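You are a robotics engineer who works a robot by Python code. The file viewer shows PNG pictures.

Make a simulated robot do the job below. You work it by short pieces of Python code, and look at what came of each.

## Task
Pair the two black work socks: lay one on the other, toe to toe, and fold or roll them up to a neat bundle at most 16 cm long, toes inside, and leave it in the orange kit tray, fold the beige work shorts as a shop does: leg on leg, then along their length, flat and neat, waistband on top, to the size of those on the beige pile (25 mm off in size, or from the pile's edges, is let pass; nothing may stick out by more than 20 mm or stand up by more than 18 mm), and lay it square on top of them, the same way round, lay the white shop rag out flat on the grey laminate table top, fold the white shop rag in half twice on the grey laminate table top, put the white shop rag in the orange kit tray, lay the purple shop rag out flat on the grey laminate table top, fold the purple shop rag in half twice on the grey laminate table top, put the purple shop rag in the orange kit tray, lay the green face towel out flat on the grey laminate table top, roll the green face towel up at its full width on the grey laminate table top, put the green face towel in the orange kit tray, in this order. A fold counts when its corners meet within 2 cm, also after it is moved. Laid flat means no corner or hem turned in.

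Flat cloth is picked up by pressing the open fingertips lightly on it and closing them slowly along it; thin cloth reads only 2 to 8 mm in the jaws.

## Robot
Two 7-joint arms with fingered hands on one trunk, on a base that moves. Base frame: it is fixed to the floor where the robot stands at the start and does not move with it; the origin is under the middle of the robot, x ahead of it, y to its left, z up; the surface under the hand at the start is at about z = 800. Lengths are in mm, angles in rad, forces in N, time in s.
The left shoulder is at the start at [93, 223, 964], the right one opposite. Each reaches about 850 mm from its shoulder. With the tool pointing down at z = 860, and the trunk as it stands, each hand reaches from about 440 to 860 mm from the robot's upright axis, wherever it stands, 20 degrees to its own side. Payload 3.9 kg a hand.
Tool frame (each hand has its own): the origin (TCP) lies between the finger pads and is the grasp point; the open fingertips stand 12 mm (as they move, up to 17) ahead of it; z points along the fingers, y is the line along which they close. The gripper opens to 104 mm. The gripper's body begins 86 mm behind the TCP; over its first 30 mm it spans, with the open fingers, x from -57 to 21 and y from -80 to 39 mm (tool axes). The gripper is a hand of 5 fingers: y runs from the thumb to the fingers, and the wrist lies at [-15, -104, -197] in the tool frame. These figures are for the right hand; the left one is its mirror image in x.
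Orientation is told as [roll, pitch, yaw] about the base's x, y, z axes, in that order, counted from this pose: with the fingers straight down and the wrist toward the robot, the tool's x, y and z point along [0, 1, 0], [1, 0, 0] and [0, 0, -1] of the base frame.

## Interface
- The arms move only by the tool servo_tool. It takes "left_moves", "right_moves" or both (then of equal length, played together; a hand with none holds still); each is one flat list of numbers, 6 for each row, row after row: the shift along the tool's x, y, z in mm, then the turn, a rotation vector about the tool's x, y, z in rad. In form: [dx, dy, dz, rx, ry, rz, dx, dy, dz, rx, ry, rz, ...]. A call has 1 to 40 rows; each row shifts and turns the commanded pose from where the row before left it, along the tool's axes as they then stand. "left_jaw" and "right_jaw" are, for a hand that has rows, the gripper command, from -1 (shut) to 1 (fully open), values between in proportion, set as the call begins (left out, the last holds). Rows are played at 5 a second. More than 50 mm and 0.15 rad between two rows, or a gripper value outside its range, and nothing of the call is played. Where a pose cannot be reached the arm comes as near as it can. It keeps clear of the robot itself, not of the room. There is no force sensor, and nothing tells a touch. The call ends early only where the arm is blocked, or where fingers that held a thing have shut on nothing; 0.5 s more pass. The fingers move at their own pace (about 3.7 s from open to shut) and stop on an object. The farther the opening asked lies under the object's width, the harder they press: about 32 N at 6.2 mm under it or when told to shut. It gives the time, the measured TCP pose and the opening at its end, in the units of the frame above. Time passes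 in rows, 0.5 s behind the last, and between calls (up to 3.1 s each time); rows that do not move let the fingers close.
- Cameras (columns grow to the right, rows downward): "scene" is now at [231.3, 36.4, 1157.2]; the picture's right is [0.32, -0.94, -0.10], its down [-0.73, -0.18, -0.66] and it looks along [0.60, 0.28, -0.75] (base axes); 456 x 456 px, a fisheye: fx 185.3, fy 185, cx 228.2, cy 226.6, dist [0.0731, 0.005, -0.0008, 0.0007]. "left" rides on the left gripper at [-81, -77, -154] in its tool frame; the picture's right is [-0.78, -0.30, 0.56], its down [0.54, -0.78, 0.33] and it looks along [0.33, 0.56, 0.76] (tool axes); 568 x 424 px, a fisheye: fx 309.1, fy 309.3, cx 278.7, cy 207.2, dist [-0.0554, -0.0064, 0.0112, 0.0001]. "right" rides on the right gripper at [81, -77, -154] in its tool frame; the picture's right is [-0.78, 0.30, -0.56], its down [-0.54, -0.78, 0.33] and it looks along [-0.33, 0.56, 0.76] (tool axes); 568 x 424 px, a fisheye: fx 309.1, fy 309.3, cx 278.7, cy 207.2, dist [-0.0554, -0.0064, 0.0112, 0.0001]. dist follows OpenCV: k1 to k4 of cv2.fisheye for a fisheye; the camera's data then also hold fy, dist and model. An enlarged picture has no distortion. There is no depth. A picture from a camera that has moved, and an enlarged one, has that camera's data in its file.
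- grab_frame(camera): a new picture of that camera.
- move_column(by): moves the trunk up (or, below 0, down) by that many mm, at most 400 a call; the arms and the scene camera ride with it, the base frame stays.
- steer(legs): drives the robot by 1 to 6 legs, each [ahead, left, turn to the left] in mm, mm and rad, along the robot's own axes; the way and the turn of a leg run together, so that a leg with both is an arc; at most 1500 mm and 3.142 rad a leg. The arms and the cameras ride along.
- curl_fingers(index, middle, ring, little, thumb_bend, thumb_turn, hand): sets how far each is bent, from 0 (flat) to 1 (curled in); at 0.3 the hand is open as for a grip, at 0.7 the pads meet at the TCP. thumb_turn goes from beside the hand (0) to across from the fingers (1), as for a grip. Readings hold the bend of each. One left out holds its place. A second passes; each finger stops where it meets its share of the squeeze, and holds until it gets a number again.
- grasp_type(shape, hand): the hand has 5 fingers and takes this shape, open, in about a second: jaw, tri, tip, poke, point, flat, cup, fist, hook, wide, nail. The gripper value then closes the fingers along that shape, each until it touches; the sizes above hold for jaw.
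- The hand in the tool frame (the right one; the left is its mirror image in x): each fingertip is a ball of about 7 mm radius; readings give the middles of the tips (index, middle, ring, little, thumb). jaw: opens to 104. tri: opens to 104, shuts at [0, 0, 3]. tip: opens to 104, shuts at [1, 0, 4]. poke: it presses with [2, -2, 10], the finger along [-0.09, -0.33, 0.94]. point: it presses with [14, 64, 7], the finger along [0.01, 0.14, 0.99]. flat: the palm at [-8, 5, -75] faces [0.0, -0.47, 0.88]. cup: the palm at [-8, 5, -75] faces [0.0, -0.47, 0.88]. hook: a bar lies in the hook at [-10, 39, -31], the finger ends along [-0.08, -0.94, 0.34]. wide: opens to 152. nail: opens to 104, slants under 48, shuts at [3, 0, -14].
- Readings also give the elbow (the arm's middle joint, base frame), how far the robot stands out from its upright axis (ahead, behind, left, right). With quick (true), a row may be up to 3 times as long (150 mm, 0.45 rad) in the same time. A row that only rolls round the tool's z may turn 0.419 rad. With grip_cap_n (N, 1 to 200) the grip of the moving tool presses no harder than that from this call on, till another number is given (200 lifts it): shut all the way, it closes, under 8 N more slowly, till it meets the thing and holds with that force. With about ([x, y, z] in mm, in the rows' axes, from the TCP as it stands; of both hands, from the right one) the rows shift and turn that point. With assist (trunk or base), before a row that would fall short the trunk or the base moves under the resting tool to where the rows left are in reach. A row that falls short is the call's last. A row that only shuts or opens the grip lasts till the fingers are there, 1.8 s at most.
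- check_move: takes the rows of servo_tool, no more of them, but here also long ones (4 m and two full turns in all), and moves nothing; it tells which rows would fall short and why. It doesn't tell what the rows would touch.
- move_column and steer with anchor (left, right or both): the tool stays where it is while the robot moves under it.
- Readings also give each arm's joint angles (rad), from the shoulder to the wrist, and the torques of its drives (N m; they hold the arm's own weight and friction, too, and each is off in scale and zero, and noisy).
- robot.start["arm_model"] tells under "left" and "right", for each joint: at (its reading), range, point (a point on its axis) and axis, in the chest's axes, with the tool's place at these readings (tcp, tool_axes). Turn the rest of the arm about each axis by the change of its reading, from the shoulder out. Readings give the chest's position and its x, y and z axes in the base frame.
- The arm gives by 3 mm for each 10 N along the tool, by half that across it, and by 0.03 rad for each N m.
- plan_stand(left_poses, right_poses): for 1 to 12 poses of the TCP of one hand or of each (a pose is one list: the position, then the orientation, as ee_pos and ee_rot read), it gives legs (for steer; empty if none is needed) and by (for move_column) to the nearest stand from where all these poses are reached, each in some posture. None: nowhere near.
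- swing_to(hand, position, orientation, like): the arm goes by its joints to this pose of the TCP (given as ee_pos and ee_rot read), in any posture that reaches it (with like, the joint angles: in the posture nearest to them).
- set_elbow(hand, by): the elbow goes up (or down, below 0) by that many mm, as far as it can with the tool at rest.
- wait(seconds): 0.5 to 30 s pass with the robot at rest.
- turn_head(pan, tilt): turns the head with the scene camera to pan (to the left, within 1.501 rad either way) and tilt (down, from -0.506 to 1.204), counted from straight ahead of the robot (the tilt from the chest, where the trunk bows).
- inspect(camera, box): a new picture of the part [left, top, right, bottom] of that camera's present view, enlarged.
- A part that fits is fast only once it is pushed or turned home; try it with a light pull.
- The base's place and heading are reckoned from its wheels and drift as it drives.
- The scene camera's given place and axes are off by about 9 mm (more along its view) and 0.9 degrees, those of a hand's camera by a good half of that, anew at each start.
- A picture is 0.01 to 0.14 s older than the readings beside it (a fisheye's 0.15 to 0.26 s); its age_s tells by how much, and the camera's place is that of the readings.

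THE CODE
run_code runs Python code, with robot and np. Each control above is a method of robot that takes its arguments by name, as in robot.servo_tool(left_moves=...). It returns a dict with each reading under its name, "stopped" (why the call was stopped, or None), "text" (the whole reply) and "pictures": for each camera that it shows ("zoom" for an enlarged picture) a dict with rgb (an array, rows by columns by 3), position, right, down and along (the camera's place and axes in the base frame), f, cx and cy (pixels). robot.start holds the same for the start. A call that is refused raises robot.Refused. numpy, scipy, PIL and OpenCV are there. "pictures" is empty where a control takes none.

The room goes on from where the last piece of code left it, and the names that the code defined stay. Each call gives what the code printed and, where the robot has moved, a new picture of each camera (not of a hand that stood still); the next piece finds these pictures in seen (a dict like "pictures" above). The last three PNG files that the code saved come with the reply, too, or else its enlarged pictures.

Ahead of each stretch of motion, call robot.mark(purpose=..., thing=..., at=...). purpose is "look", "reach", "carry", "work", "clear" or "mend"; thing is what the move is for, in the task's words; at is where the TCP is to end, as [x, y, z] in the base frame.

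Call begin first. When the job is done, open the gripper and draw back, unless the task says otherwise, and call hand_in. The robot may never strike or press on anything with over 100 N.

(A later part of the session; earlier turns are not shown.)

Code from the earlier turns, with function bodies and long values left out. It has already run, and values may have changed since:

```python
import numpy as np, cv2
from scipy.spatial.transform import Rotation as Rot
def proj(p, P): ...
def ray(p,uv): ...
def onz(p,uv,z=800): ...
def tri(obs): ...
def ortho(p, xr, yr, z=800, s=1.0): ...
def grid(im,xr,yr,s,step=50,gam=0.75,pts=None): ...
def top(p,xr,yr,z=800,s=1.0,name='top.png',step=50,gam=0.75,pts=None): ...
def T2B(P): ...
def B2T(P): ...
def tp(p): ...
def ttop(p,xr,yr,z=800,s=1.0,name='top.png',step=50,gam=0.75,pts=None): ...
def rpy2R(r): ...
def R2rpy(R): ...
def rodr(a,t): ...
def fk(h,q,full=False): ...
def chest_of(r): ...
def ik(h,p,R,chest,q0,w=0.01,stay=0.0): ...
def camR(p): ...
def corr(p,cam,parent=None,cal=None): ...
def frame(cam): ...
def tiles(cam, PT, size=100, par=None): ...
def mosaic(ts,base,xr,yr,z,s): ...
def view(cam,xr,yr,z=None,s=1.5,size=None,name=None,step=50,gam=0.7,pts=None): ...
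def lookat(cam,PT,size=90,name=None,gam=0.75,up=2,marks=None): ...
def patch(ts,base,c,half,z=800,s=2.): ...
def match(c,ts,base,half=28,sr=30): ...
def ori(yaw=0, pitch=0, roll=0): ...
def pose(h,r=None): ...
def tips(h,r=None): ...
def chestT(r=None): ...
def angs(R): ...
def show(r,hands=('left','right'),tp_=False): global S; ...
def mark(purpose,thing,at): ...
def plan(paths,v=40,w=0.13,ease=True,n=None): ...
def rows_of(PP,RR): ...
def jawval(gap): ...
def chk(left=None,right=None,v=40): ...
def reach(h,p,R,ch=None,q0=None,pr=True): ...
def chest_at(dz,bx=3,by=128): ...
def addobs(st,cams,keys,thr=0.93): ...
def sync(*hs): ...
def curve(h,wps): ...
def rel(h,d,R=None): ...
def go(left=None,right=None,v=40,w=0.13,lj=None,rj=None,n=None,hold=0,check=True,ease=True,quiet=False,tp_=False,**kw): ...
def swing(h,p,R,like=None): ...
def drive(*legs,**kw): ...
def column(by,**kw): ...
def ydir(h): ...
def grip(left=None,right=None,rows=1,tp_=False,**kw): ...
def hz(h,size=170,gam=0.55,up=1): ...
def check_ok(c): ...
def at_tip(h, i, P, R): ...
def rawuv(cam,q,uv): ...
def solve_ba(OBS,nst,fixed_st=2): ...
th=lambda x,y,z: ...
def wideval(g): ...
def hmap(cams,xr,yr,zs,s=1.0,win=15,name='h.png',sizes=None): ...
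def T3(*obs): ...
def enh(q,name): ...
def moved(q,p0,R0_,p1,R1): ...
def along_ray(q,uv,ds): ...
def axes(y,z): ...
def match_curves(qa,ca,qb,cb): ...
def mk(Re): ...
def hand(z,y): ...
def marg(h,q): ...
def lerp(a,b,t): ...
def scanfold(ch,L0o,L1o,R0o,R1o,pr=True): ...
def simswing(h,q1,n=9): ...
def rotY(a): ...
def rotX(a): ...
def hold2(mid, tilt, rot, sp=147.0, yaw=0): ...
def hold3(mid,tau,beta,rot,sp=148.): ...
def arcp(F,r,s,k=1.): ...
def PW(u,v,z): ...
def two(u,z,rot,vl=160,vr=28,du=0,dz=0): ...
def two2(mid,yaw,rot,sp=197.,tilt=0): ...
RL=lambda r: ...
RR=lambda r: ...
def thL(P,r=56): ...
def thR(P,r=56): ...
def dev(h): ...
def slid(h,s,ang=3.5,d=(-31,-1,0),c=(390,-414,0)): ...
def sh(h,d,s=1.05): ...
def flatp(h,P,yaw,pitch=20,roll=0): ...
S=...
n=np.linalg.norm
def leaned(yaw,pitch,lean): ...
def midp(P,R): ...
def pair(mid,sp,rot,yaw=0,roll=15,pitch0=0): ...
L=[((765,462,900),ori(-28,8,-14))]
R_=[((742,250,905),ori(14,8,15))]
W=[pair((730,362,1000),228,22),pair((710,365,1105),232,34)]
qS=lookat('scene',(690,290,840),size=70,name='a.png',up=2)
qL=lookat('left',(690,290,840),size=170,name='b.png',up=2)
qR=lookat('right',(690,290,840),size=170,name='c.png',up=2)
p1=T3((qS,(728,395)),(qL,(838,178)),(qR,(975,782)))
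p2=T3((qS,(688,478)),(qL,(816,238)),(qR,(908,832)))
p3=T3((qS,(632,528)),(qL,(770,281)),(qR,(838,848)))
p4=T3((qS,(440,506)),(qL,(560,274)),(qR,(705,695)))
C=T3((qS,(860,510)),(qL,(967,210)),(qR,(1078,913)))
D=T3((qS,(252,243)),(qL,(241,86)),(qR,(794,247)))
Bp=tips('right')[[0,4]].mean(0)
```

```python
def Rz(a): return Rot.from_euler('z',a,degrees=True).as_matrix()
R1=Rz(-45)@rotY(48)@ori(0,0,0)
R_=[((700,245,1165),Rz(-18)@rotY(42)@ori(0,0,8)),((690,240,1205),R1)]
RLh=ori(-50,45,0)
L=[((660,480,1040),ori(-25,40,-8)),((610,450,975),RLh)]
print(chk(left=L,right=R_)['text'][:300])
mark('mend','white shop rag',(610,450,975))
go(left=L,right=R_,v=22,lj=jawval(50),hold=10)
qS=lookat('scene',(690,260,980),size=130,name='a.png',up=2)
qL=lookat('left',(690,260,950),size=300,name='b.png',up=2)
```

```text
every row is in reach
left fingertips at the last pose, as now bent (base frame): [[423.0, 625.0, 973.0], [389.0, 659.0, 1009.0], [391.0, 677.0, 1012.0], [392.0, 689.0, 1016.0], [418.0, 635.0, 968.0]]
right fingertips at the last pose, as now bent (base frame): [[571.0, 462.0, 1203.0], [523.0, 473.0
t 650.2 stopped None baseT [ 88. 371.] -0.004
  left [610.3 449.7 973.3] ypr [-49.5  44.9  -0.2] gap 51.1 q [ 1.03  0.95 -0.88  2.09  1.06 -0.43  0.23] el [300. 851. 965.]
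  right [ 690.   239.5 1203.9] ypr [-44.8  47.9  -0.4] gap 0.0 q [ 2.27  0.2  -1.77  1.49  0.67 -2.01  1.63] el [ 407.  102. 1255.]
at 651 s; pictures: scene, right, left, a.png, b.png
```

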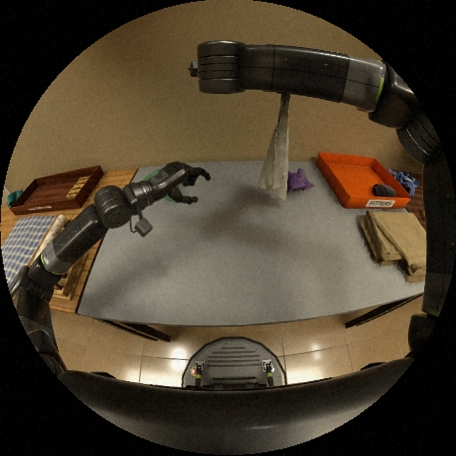

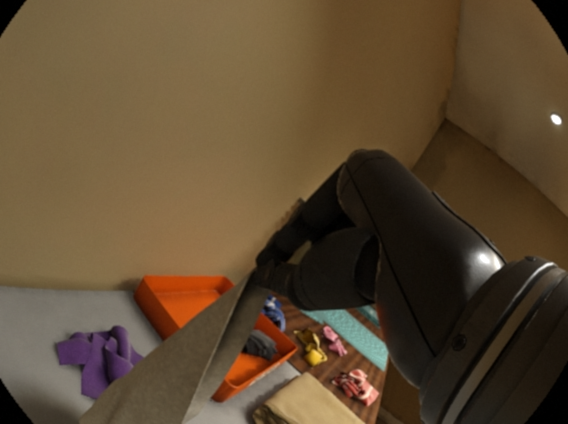

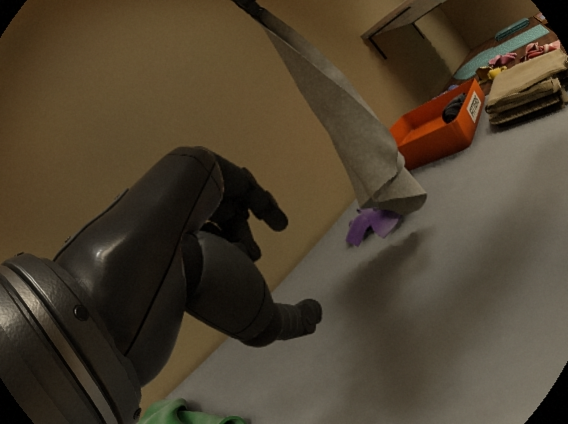

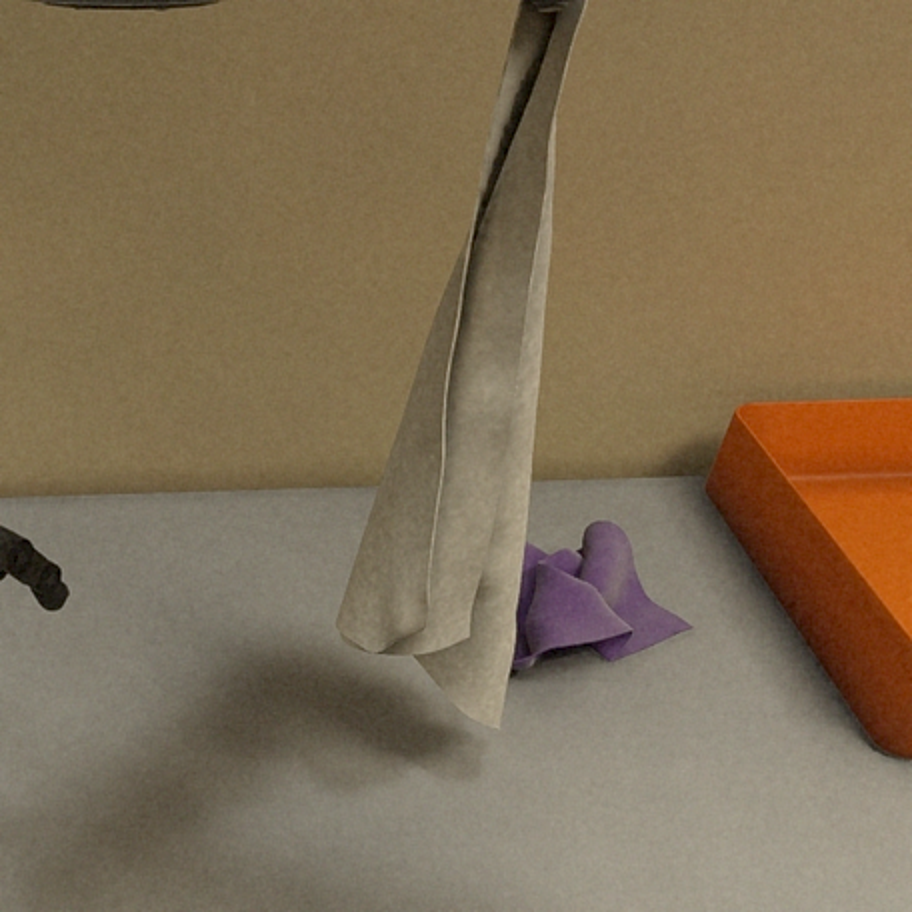

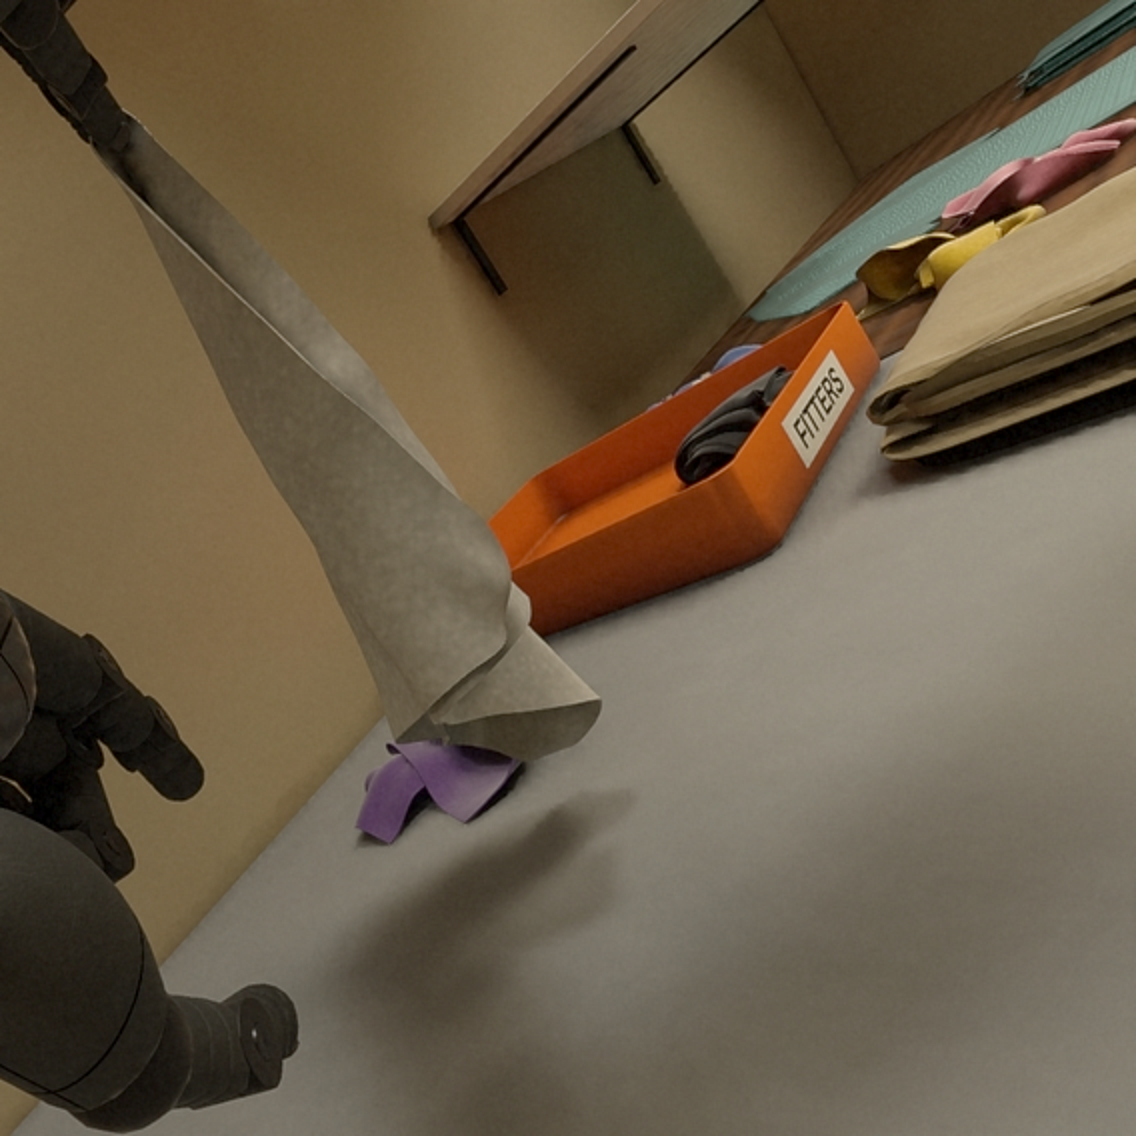

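```python
qS=lookat('scene',(665,265,930),size=45,name='a.png',up=2)
qL=lookat('left',(665,265,930),size=140,name='b.png',up=2)
qR=lookat('right',(665,265,950),size=140,name='c.png',up=2)
```

```text
at 651 s; pictures: a.png, b.png, c.png
```

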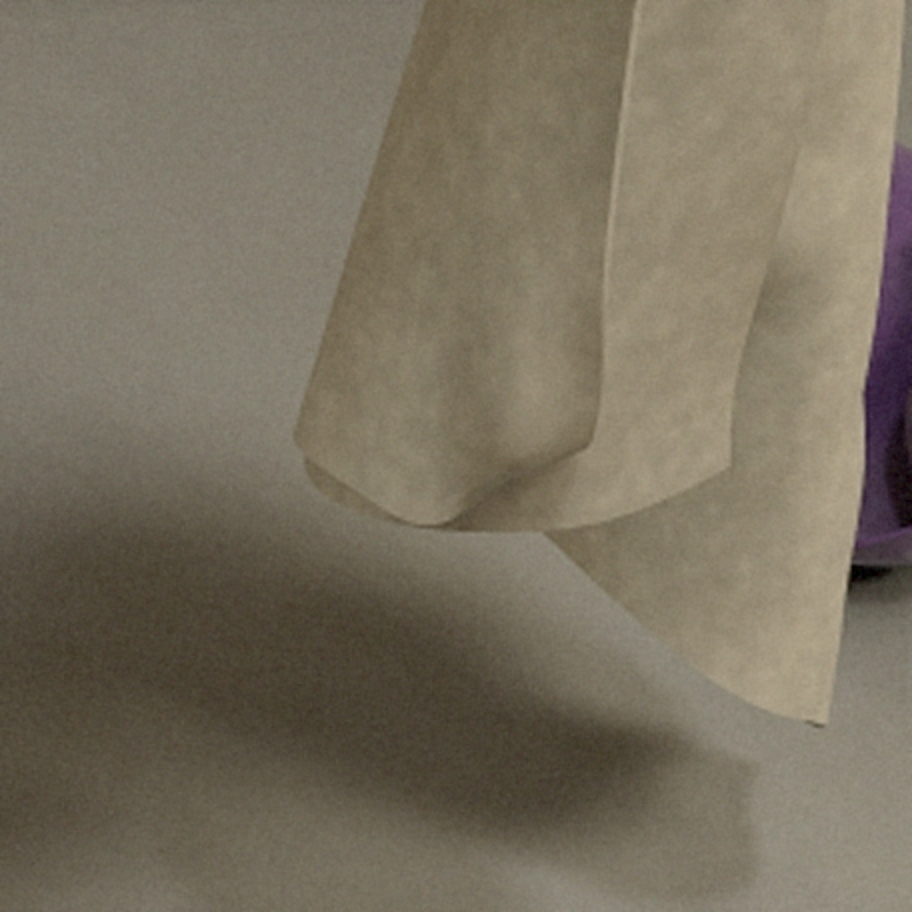

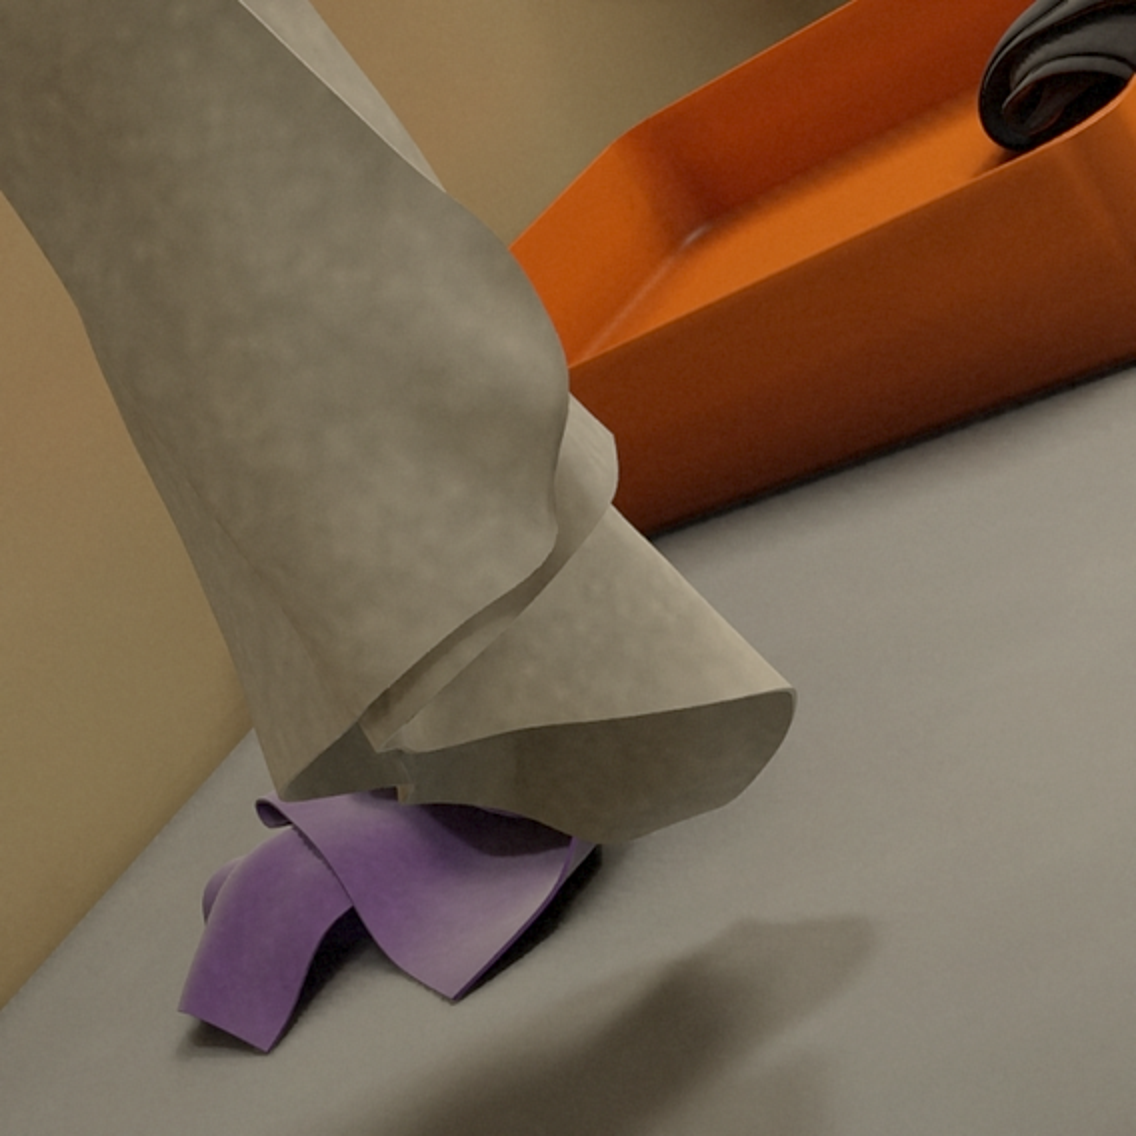

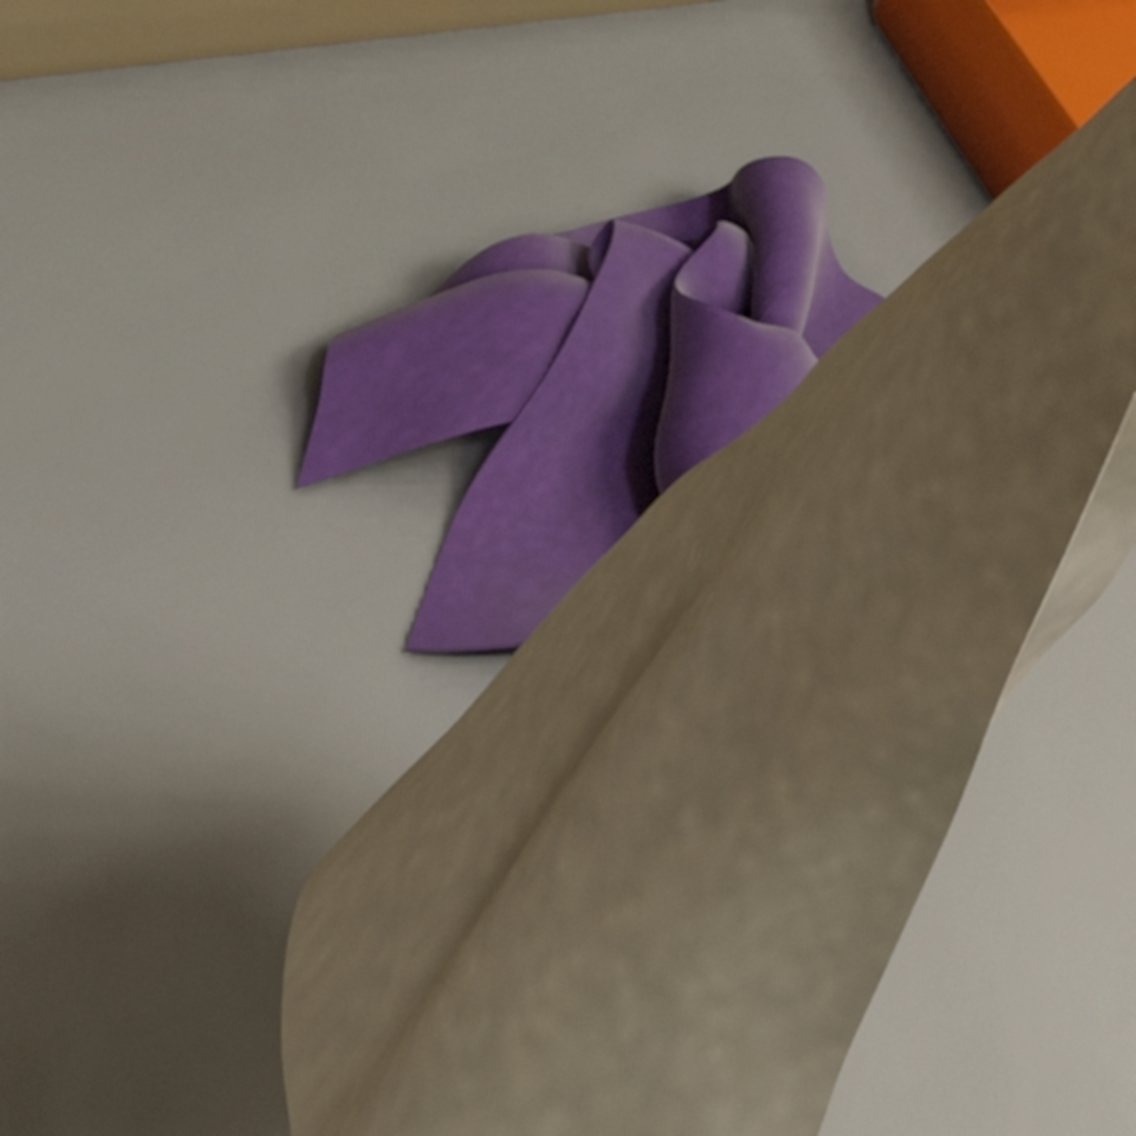

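```python
Bp=tips('right')[[0,4]].mean(0)
for nm,a,b in (('A',(590,447),(567,400)),('A2',(600,400),(545,310)),('edge',(607,270),(470,220)),('C',(730,467),(613,435)),('fold',(825,725),(795,690)),('low',(430,525),(552,545)),('left',(297,440),(285,798)),('Cedge',(560,531),(610,505))):
    p=T3((qS,a),(qL,b)); print(nm,round(n(p-Bp)))
print(qL['position'] if isinstance(qL,dict) and 'position' in qL else type(qL))
```

```text
[644.8 249.1 952.5] [0.1 0.1]
A 251
[636.9 251.8 967.7] [0.4 0.4]
A2 238
[639.  253.6 987.1] [0.9 0.9]
edge 218
[661.4 220.8 935.1] [0.3 0.3]
C 266
[685.7 182.8 858.3] [0.2 0.2]
fold 345
[645.  271.4 938.3] [0. 0.]
low 266
[710.7 282.6 910.8] [4.9 4.9]
left 292
[648.5 249.8 933.5] [0.2 0.2]
Cedge 269
[ 445.35  527.75 1033.83]
at 651 s; pictures: none, as the robot has not moved
```

```python
print([j['range'] for j in robot.start['arm_model']['left']['joints']] if 'joints' in robot.start['arm_model']['left'] else robot.start['arm_model']['left'].keys())
def shake(gam,beta,h='left'):
    z=np.array([np.cos(np.radians(beta)),0,-np.sin(np.radians(beta))]); y=np.array([0,1.,0]) if h=='left' else np.array([0,-1.,0])
    return Rz(gam)@np.column_stack([np.cross(y,z),y,z])
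for gam in (0,-12):
  for beta in (0,20,40):
    Rs=shake(gam,beta); P=np.array([650,264,965.])
    print(gam,beta,chk(left=[((590,380,975),Rz(-30)@shake(gam,beta)),(P-50*Rs[:,2],Rs),(P,Rs)])['text'][:160].replace('\n',' '))
    reach('left',P,Rs)
```

```text
dict_keys(['at', 'range', 'point', 'axis', 'slides', 'tcp', 'tool_axes'])
0 0 left hand would fall short: row 19 (row 19: the arm would meet the robot's body; short by 8.0 mm and 0.052 rad; no clear posture reaches the last pose from here
left [650. 264. 965.] [ 90.  -0. -90.] q [ 1.04 -0.37 -1.25  1.17 -0.89 -1.98  2.92] err 3.9 0.01 el [374. 455. 904.]
0 20 left hand would fall short: row 18, 19 (row 18: the arm would meet the robot's body; short by 15.0 mm and 0.052 rad; no clear posture reaches the last pose from
left [650. 264. 965.] [ 90.  -0. -70.] q [ 1.02 -0.37 -1.07  1.3  -0.79 -1.98  2.6 ] err 18.0 0.07 el [372. 457. 900.]
0 40 left hand would fall short: row 16, 17, 18, 19 (row 16: the arm would meet the robot's body; short by 7.0 mm and 0.035 rad; the last pose is in reach with the t
left [650. 264. 965.] [ 90.  -0. -50.] q [ 1.09 -0.37 -0.93  1.27 -0.56 -1.98  2.4 ] err 43.5 0.16 el [386. 458. 920.]
-12 0 every row is in reach left fingertips at the last pose, as now bent (base frame): [[521.0, 503.0, 963.0], [475.0, 460.0, 954.0], [467.0, 456.0, 938.0], [461.0, 
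left [650. 264. 965.] [ 78.  -0. -90.] q [ 0.79 -0.34 -1.04  1.39 -1.15 -1.64  2.74] err 0.0 0.0 el [328. 467. 848.]
-12 20 every row is in reach left fingertips at the last pose, as now bent (base frame): [[521.0, 503.0, 962.0], [475.0, 460.0, 971.0], [462.0, 455.0, 959.0], [453.0, 
left [650. 264. 965.] [ 78.  -0. -70.] q [ 0.93 -0.37 -1.    1.43 -0.84 -1.86  2.45] err 0.1 0.0 el [356. 457. 881.]
-12 40 left hand would fall short: row 16, 17, 18 (row 16: the arm would meet the robot's body; short by 5.0 mm and 0.017 rad; another posture of the arm reaches the l
left [650. 264. 965.] [ 78.  -0. -50.] q [ 1.06 -0.37 -0.91  1.39 -0.56 -1.98  2.25] err 17.7 0.07 el [381. 458. 912.]
at 651 s; pictures: scene
```

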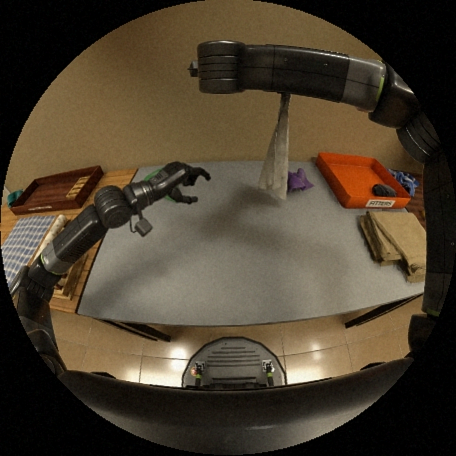

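```python
print(robot.start['arm_model']['left']['range'])
pr,Rr=pose('right'); qr=np.array(S['right_joint angles'])
for dz in (100,150):
  for bx,by in ((88,300),(20,320),(20,260),(-30,300)):
    ch=chest_at(dz,bx,by); print('--',dz,bx,by)
    reach('right',pr,Rr,ch,qr)
    reach('left',np.array([650,264,965.]),shake(0,10),ch)
```

```text
[[-1.15192, 2.96706], [-0.40143, 2.56563], [-2.56563, 2.56563], [0.03491, 2.51327], [-2.86234, 2.86234], [-2.00713, 2.00713], [-3.00197, 3.00197]]
-- 100 88 300
right [ 690.  240. 1204.] [-45.  48.  -0.] q [ 2.45 -0.07 -1.99  1.3   0.99 -1.9   1.76] err 0.0 0.0 el [ 388.  115. 1290.]
left [650. 264. 965.] [ 90.  -0. -80.] q [ 0.77 -0.35 -0.91  1.51 -1.2  -1.81  2.49] err 0.0 0.0 el [329. 395. 840.]
-- 100 20 320
right [ 690.  240. 1204.] [-45.  48.  -0.] q [ 2.21 -0.05 -1.77  1.04  0.6  -1.85  1.52] err 0.0 0.0 el [ 364.  129. 1227.]
left [650. 264. 965.] [ 90.  -0. -80.] q [ 1.01 -0.36 -0.92  1.18 -0.98 -1.77  2.69] err 0.1 0.0 el [310. 410. 892.]
-- 100 20 260
right [ 690.  240. 1204.] [-45.  48.  -0.] q [ 2.11 -0.25 -1.6   0.77  0.39 -1.85  1.4 ] err 0.0 0.0 el [ 363.  136. 1196.]
left [650. 264. 965.] [ 90.  -0. -80.] q [ 0.89 -0.26 -0.81  1.41 -1.06 -1.7   2.55] err 0.0 0.0 el [295. 384. 856.]
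-- 100 -30 300
right [ 690.  240. 1204.] [-45.  48.  -0.] q [ 2.01 -0.26 -1.42  0.55  0.16 -1.66  1.29] err 0.1 0.0 el [ 321.  178. 1172.]
left [650. 264. 965.] [ 90.  -0. -80.] q [ 1.12 -0.33 -0.9   1.02 -0.86 -1.68  2.76] err 0.1 0.0 el [282. 400. 916.]
-- 150 88 300
right [ 690.  240. 1204.] [-45.  48.  -0.] q [ 2.26 -0.08 -2.03  1.31  0.93 -1.89  1.85] err 0.0 0.0 el [ 390.  118. 1316.]
left [650. 264. 965.] [ 90.  -0. -80.] q [ 0.66 -0.32 -0.91  1.37 -1.18 -1.73  2.66] err 0.0 0.0 el [302. 404. 888.]
-- 150 20 320
right [ 690.  240. 1204.] [-45.  48.  -0.] q [ 1.98 -0.05 -1.72  1.03  0.46 -1.84  1.55] err 0.0 0.0 el [ 361.  129. 1240.]
left [650. 264. 965.] [ 90.  -0. -80.] q [ 0.92 -0.37 -0.95  0.99 -0.95 -1.68  2.86] err 0.1 0.0 el [285. 409. 945.]
-- 150 20 260
right [ 690.  240. 1204.] [-45.  48.  -0.] q [ 1.88 -0.26 -1.53  0.75  0.22 -1.82  1.43] err 0.0 0.0 el [ 355.  138. 1208.]
left [650. 264. 965.] [ 90.  -0. -80.] q [ 0.79 -0.25 -0.82  1.24 -1.05 -1.61  2.72] err 0.0 0.0 el [269. 387. 907.]
-- 150 -30 300
right [ 690.  240. 1204.] [-45.  48.  -0.] q [ 1.83 -0.28 -1.4   0.5   0.06 -1.6   1.35] err 0.1 0.0 el [ 305.  185. 1195.]
left [650. 264. 965.] [ 90.  -0. -80.] q [ 1.04 -0.36 -0.94  0.79 -0.84 -1.57  2.95] err 0.1 0.0 el [258. 391. 975.]
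at 651 s; pictures: none, as the robot has not moved
```

```python
mark('mend','white shop rag',(595,266,975))
drive([-68,-70,0],anchor='right'); sync()
Rs=shake(-3,10)
go(left=[((560,320,975),Rz(-25)@shake(0,15)),((595,268,975),Rs)],v=30,w=0.13,lj=jawval(40),hold=6)
print(np.round(tips('left'),1))
qS=lookat('scene',(655,260,950),size=45,name='a.png',up=2)
qL=lookat('left',(650,260,960),size=200,name='b.png',up=2)
```

```text
t 653.9 stopped None baseT [ 19. 300.] 0.004
  left [541.9 382.2 973.3] ypr [-49.3  44.9  -0.2] gap 51.1 q [ 1.03  0.95 -0.88  2.09  1.05 -0.43  0.23] el [230. 781. 965.]
  right [ 690.   242.7 1203.2] ypr [-44.6  47.9  -0.5] gap 0.0 q [ 2.18 -0.11 -1.78  0.94  0.61 -1.82  1.51] el [ 353.  134. 1226.]
t 661.7 stopped None baseT [ 19. 301.] 0.004
  left [594.4 267.9 975.4] ypr [ 86.8   0.3 -79.9] gap 41.2 q [ 1.06 -0.16 -1.16  1.52 -0.75 -2.01  2.67] el [326. 453. 895.]
[[599.9 294.  975.7]
 [546.2 266.5 975. ]
 [534.5 264.3 960.2]
 [526.3 263.9 951.2]
 [595.6 239.6 974.3]]
at 662 s; pictures: scene, left, a.png, b.png
```

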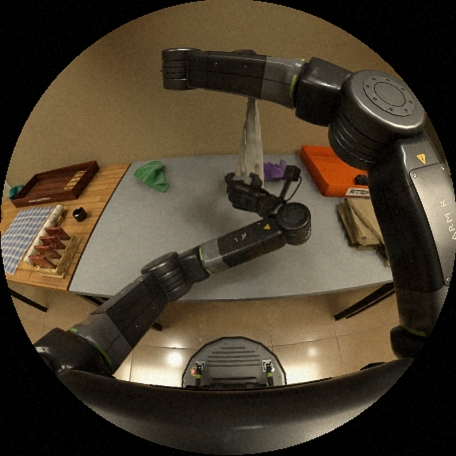

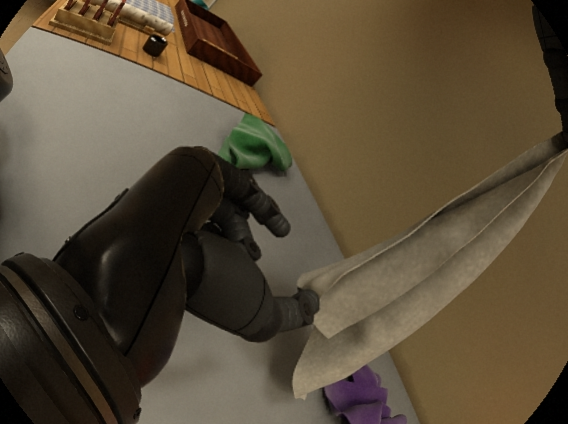

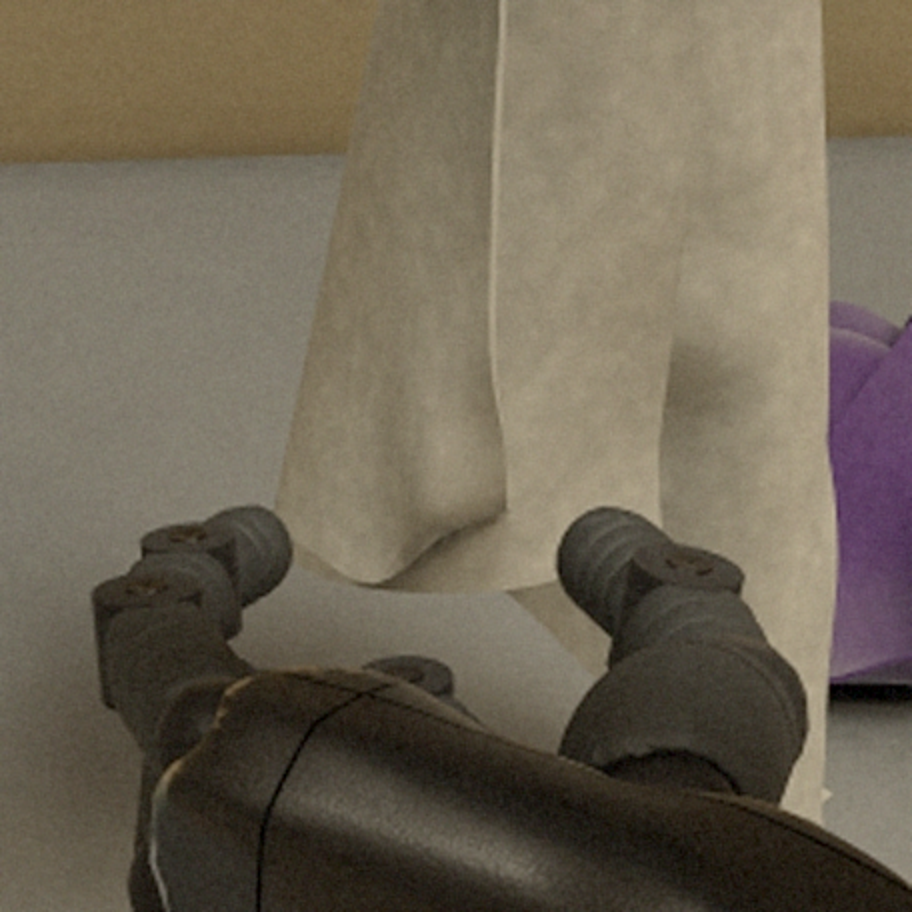

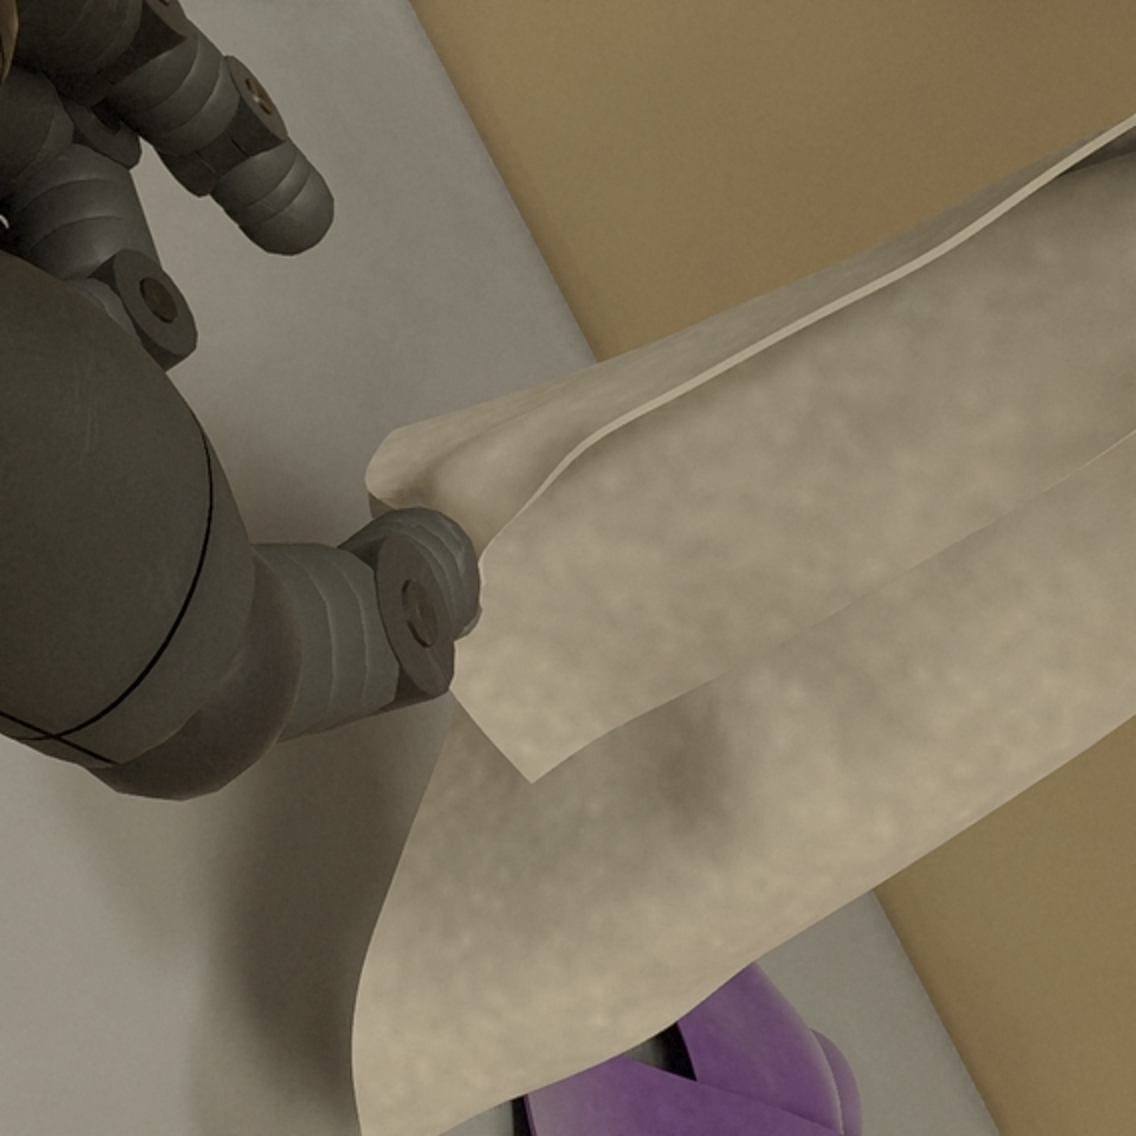

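```python
eb=T3((qS,(495,385)),(qL,(590,440))); et=T3((qS,(506,510)),(qL,(482,560))); ec=T3((qS,(672,340)),(qL,(850,605)))
print('thumb',T3((qS,(605,553)),(qL,(420,565))))
go(left=[((625,268,969),Rs),((649,268,967),Rs)],v=10,hold=4)
print(np.round(tips('left')[[0,4]],1))
qS=lookat('scene',(655,260,960),size=40,name='a.png',up=2)
qL=lookat('left',(650,260,965),size=150,name='b.png',up=2)
```

```text
[630.7 255.8 984.8] [1.7 1.7]
[641.2 251.8 954.6] [0.9 0.9]
[ 621.8  226.2 1003.6] [8.9 8.9]
[592.2 242.4 978.4] [0.1 0.1]
thumb [592.2  242.37 978.41]
t 664.0 stopped None baseT [ 19. 301.] 0.004
  left [648.9 267.4 967.2] ypr [ 86.8   0.3 -80. ] gap 41.2 q [ 1.23 -0.14 -1.27  1.31 -0.49 -1.93  2.87] el [353. 459. 939.]
[[654.4 293.5 967.5]
 [650.1 239.1 966.1]]
at 664 s; pictures: scene, left, a.png, b.png
```

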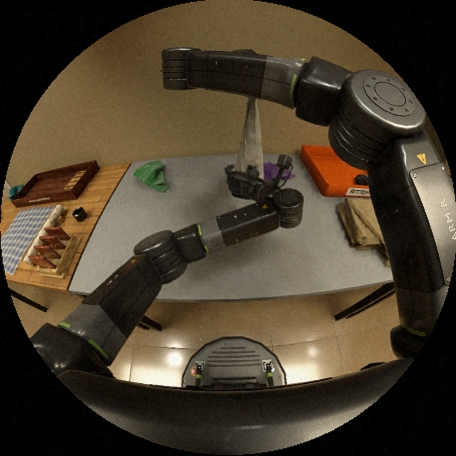

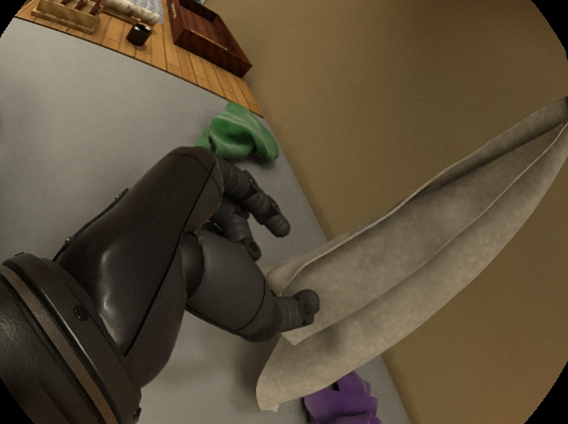

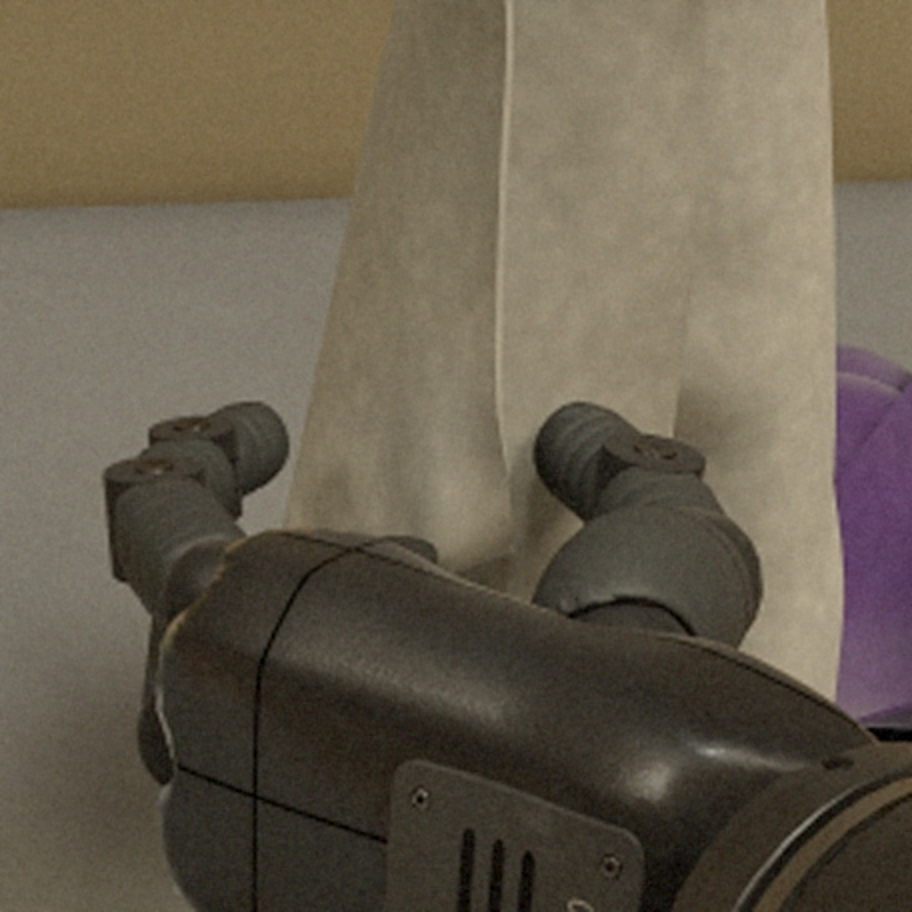

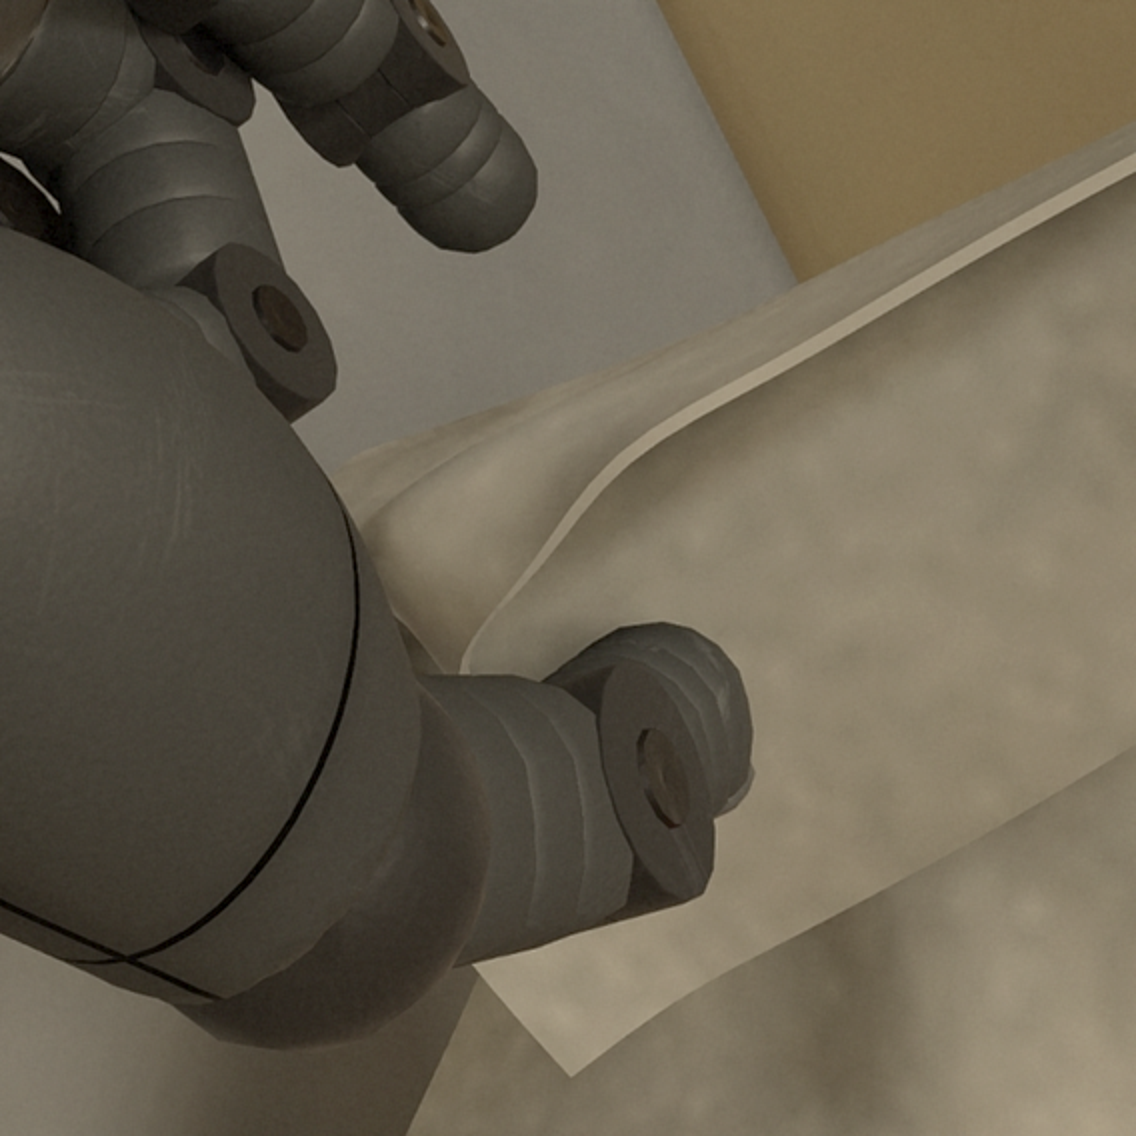

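```python
eb=T3((qS,(497,405)),(qL,(625,465))); et=T3((qS,(512,540)),(qL,(466,660))); e3=T3((qS,(500,250)),(qL,(830,340)))
print('thumb',T3((qS,(580,448)),(qL,(665,712))))
print('index',T3((qS,(247,443)),(qL,(472,185))))
```

```text
[637.4 256.7 982.7] [0.3 0.3]
[641.7 252.5 956.4] [0.4 0.4]
[ 643.6  257.2 1002.7] [2.4 2.4]
[648.1 241.8 969. ] [0.3 0.3]
thumb [648.09 241.79 968.98]
[653.  295.4 968.2] [0.4 0.4]
index [653.01 295.37 968.15]
at 664 s; pictures: none, as the robot has not moved
```

```python
go(left=[((651,270,966),Rs)],n=7,lj=-1,hold=3,grip_cap_n=26)
q0=lookat('left',(650,268,965),size=150,name='a.png',up=1)
go(left=[((632,305,972),shake(-14,10))],v=12,hold=4)
qS=lookat('scene',(655,280,960),size=55,name='b.png',up=2)
qL=lookat('left',(645,285,965),size=260,name='c.png',up=2)
```

```text
t 668.4 stopped None baseT [ 19. 300.] 0.004
  left [650.4 270.  966.2] ypr [ 86.8   0.3 -79.9] gap 0.0 q [ 1.25 -0.13 -1.31  1.31 -0.44 -1.94  2.9 ] el [357. 464. 946.]
t 670.4 stopped None baseT [ 19. 300.] 0.004
  left [631.3 305.5 972.9] ypr [ 75.9   0.1 -79.8] gap 0.0 q [ 1.16  0.1  -1.24  1.68 -0.46 -1.85  2.78] el [349. 538. 919.]
at 672 s; pictures: scene, left, a.png, b.png, c.png
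```

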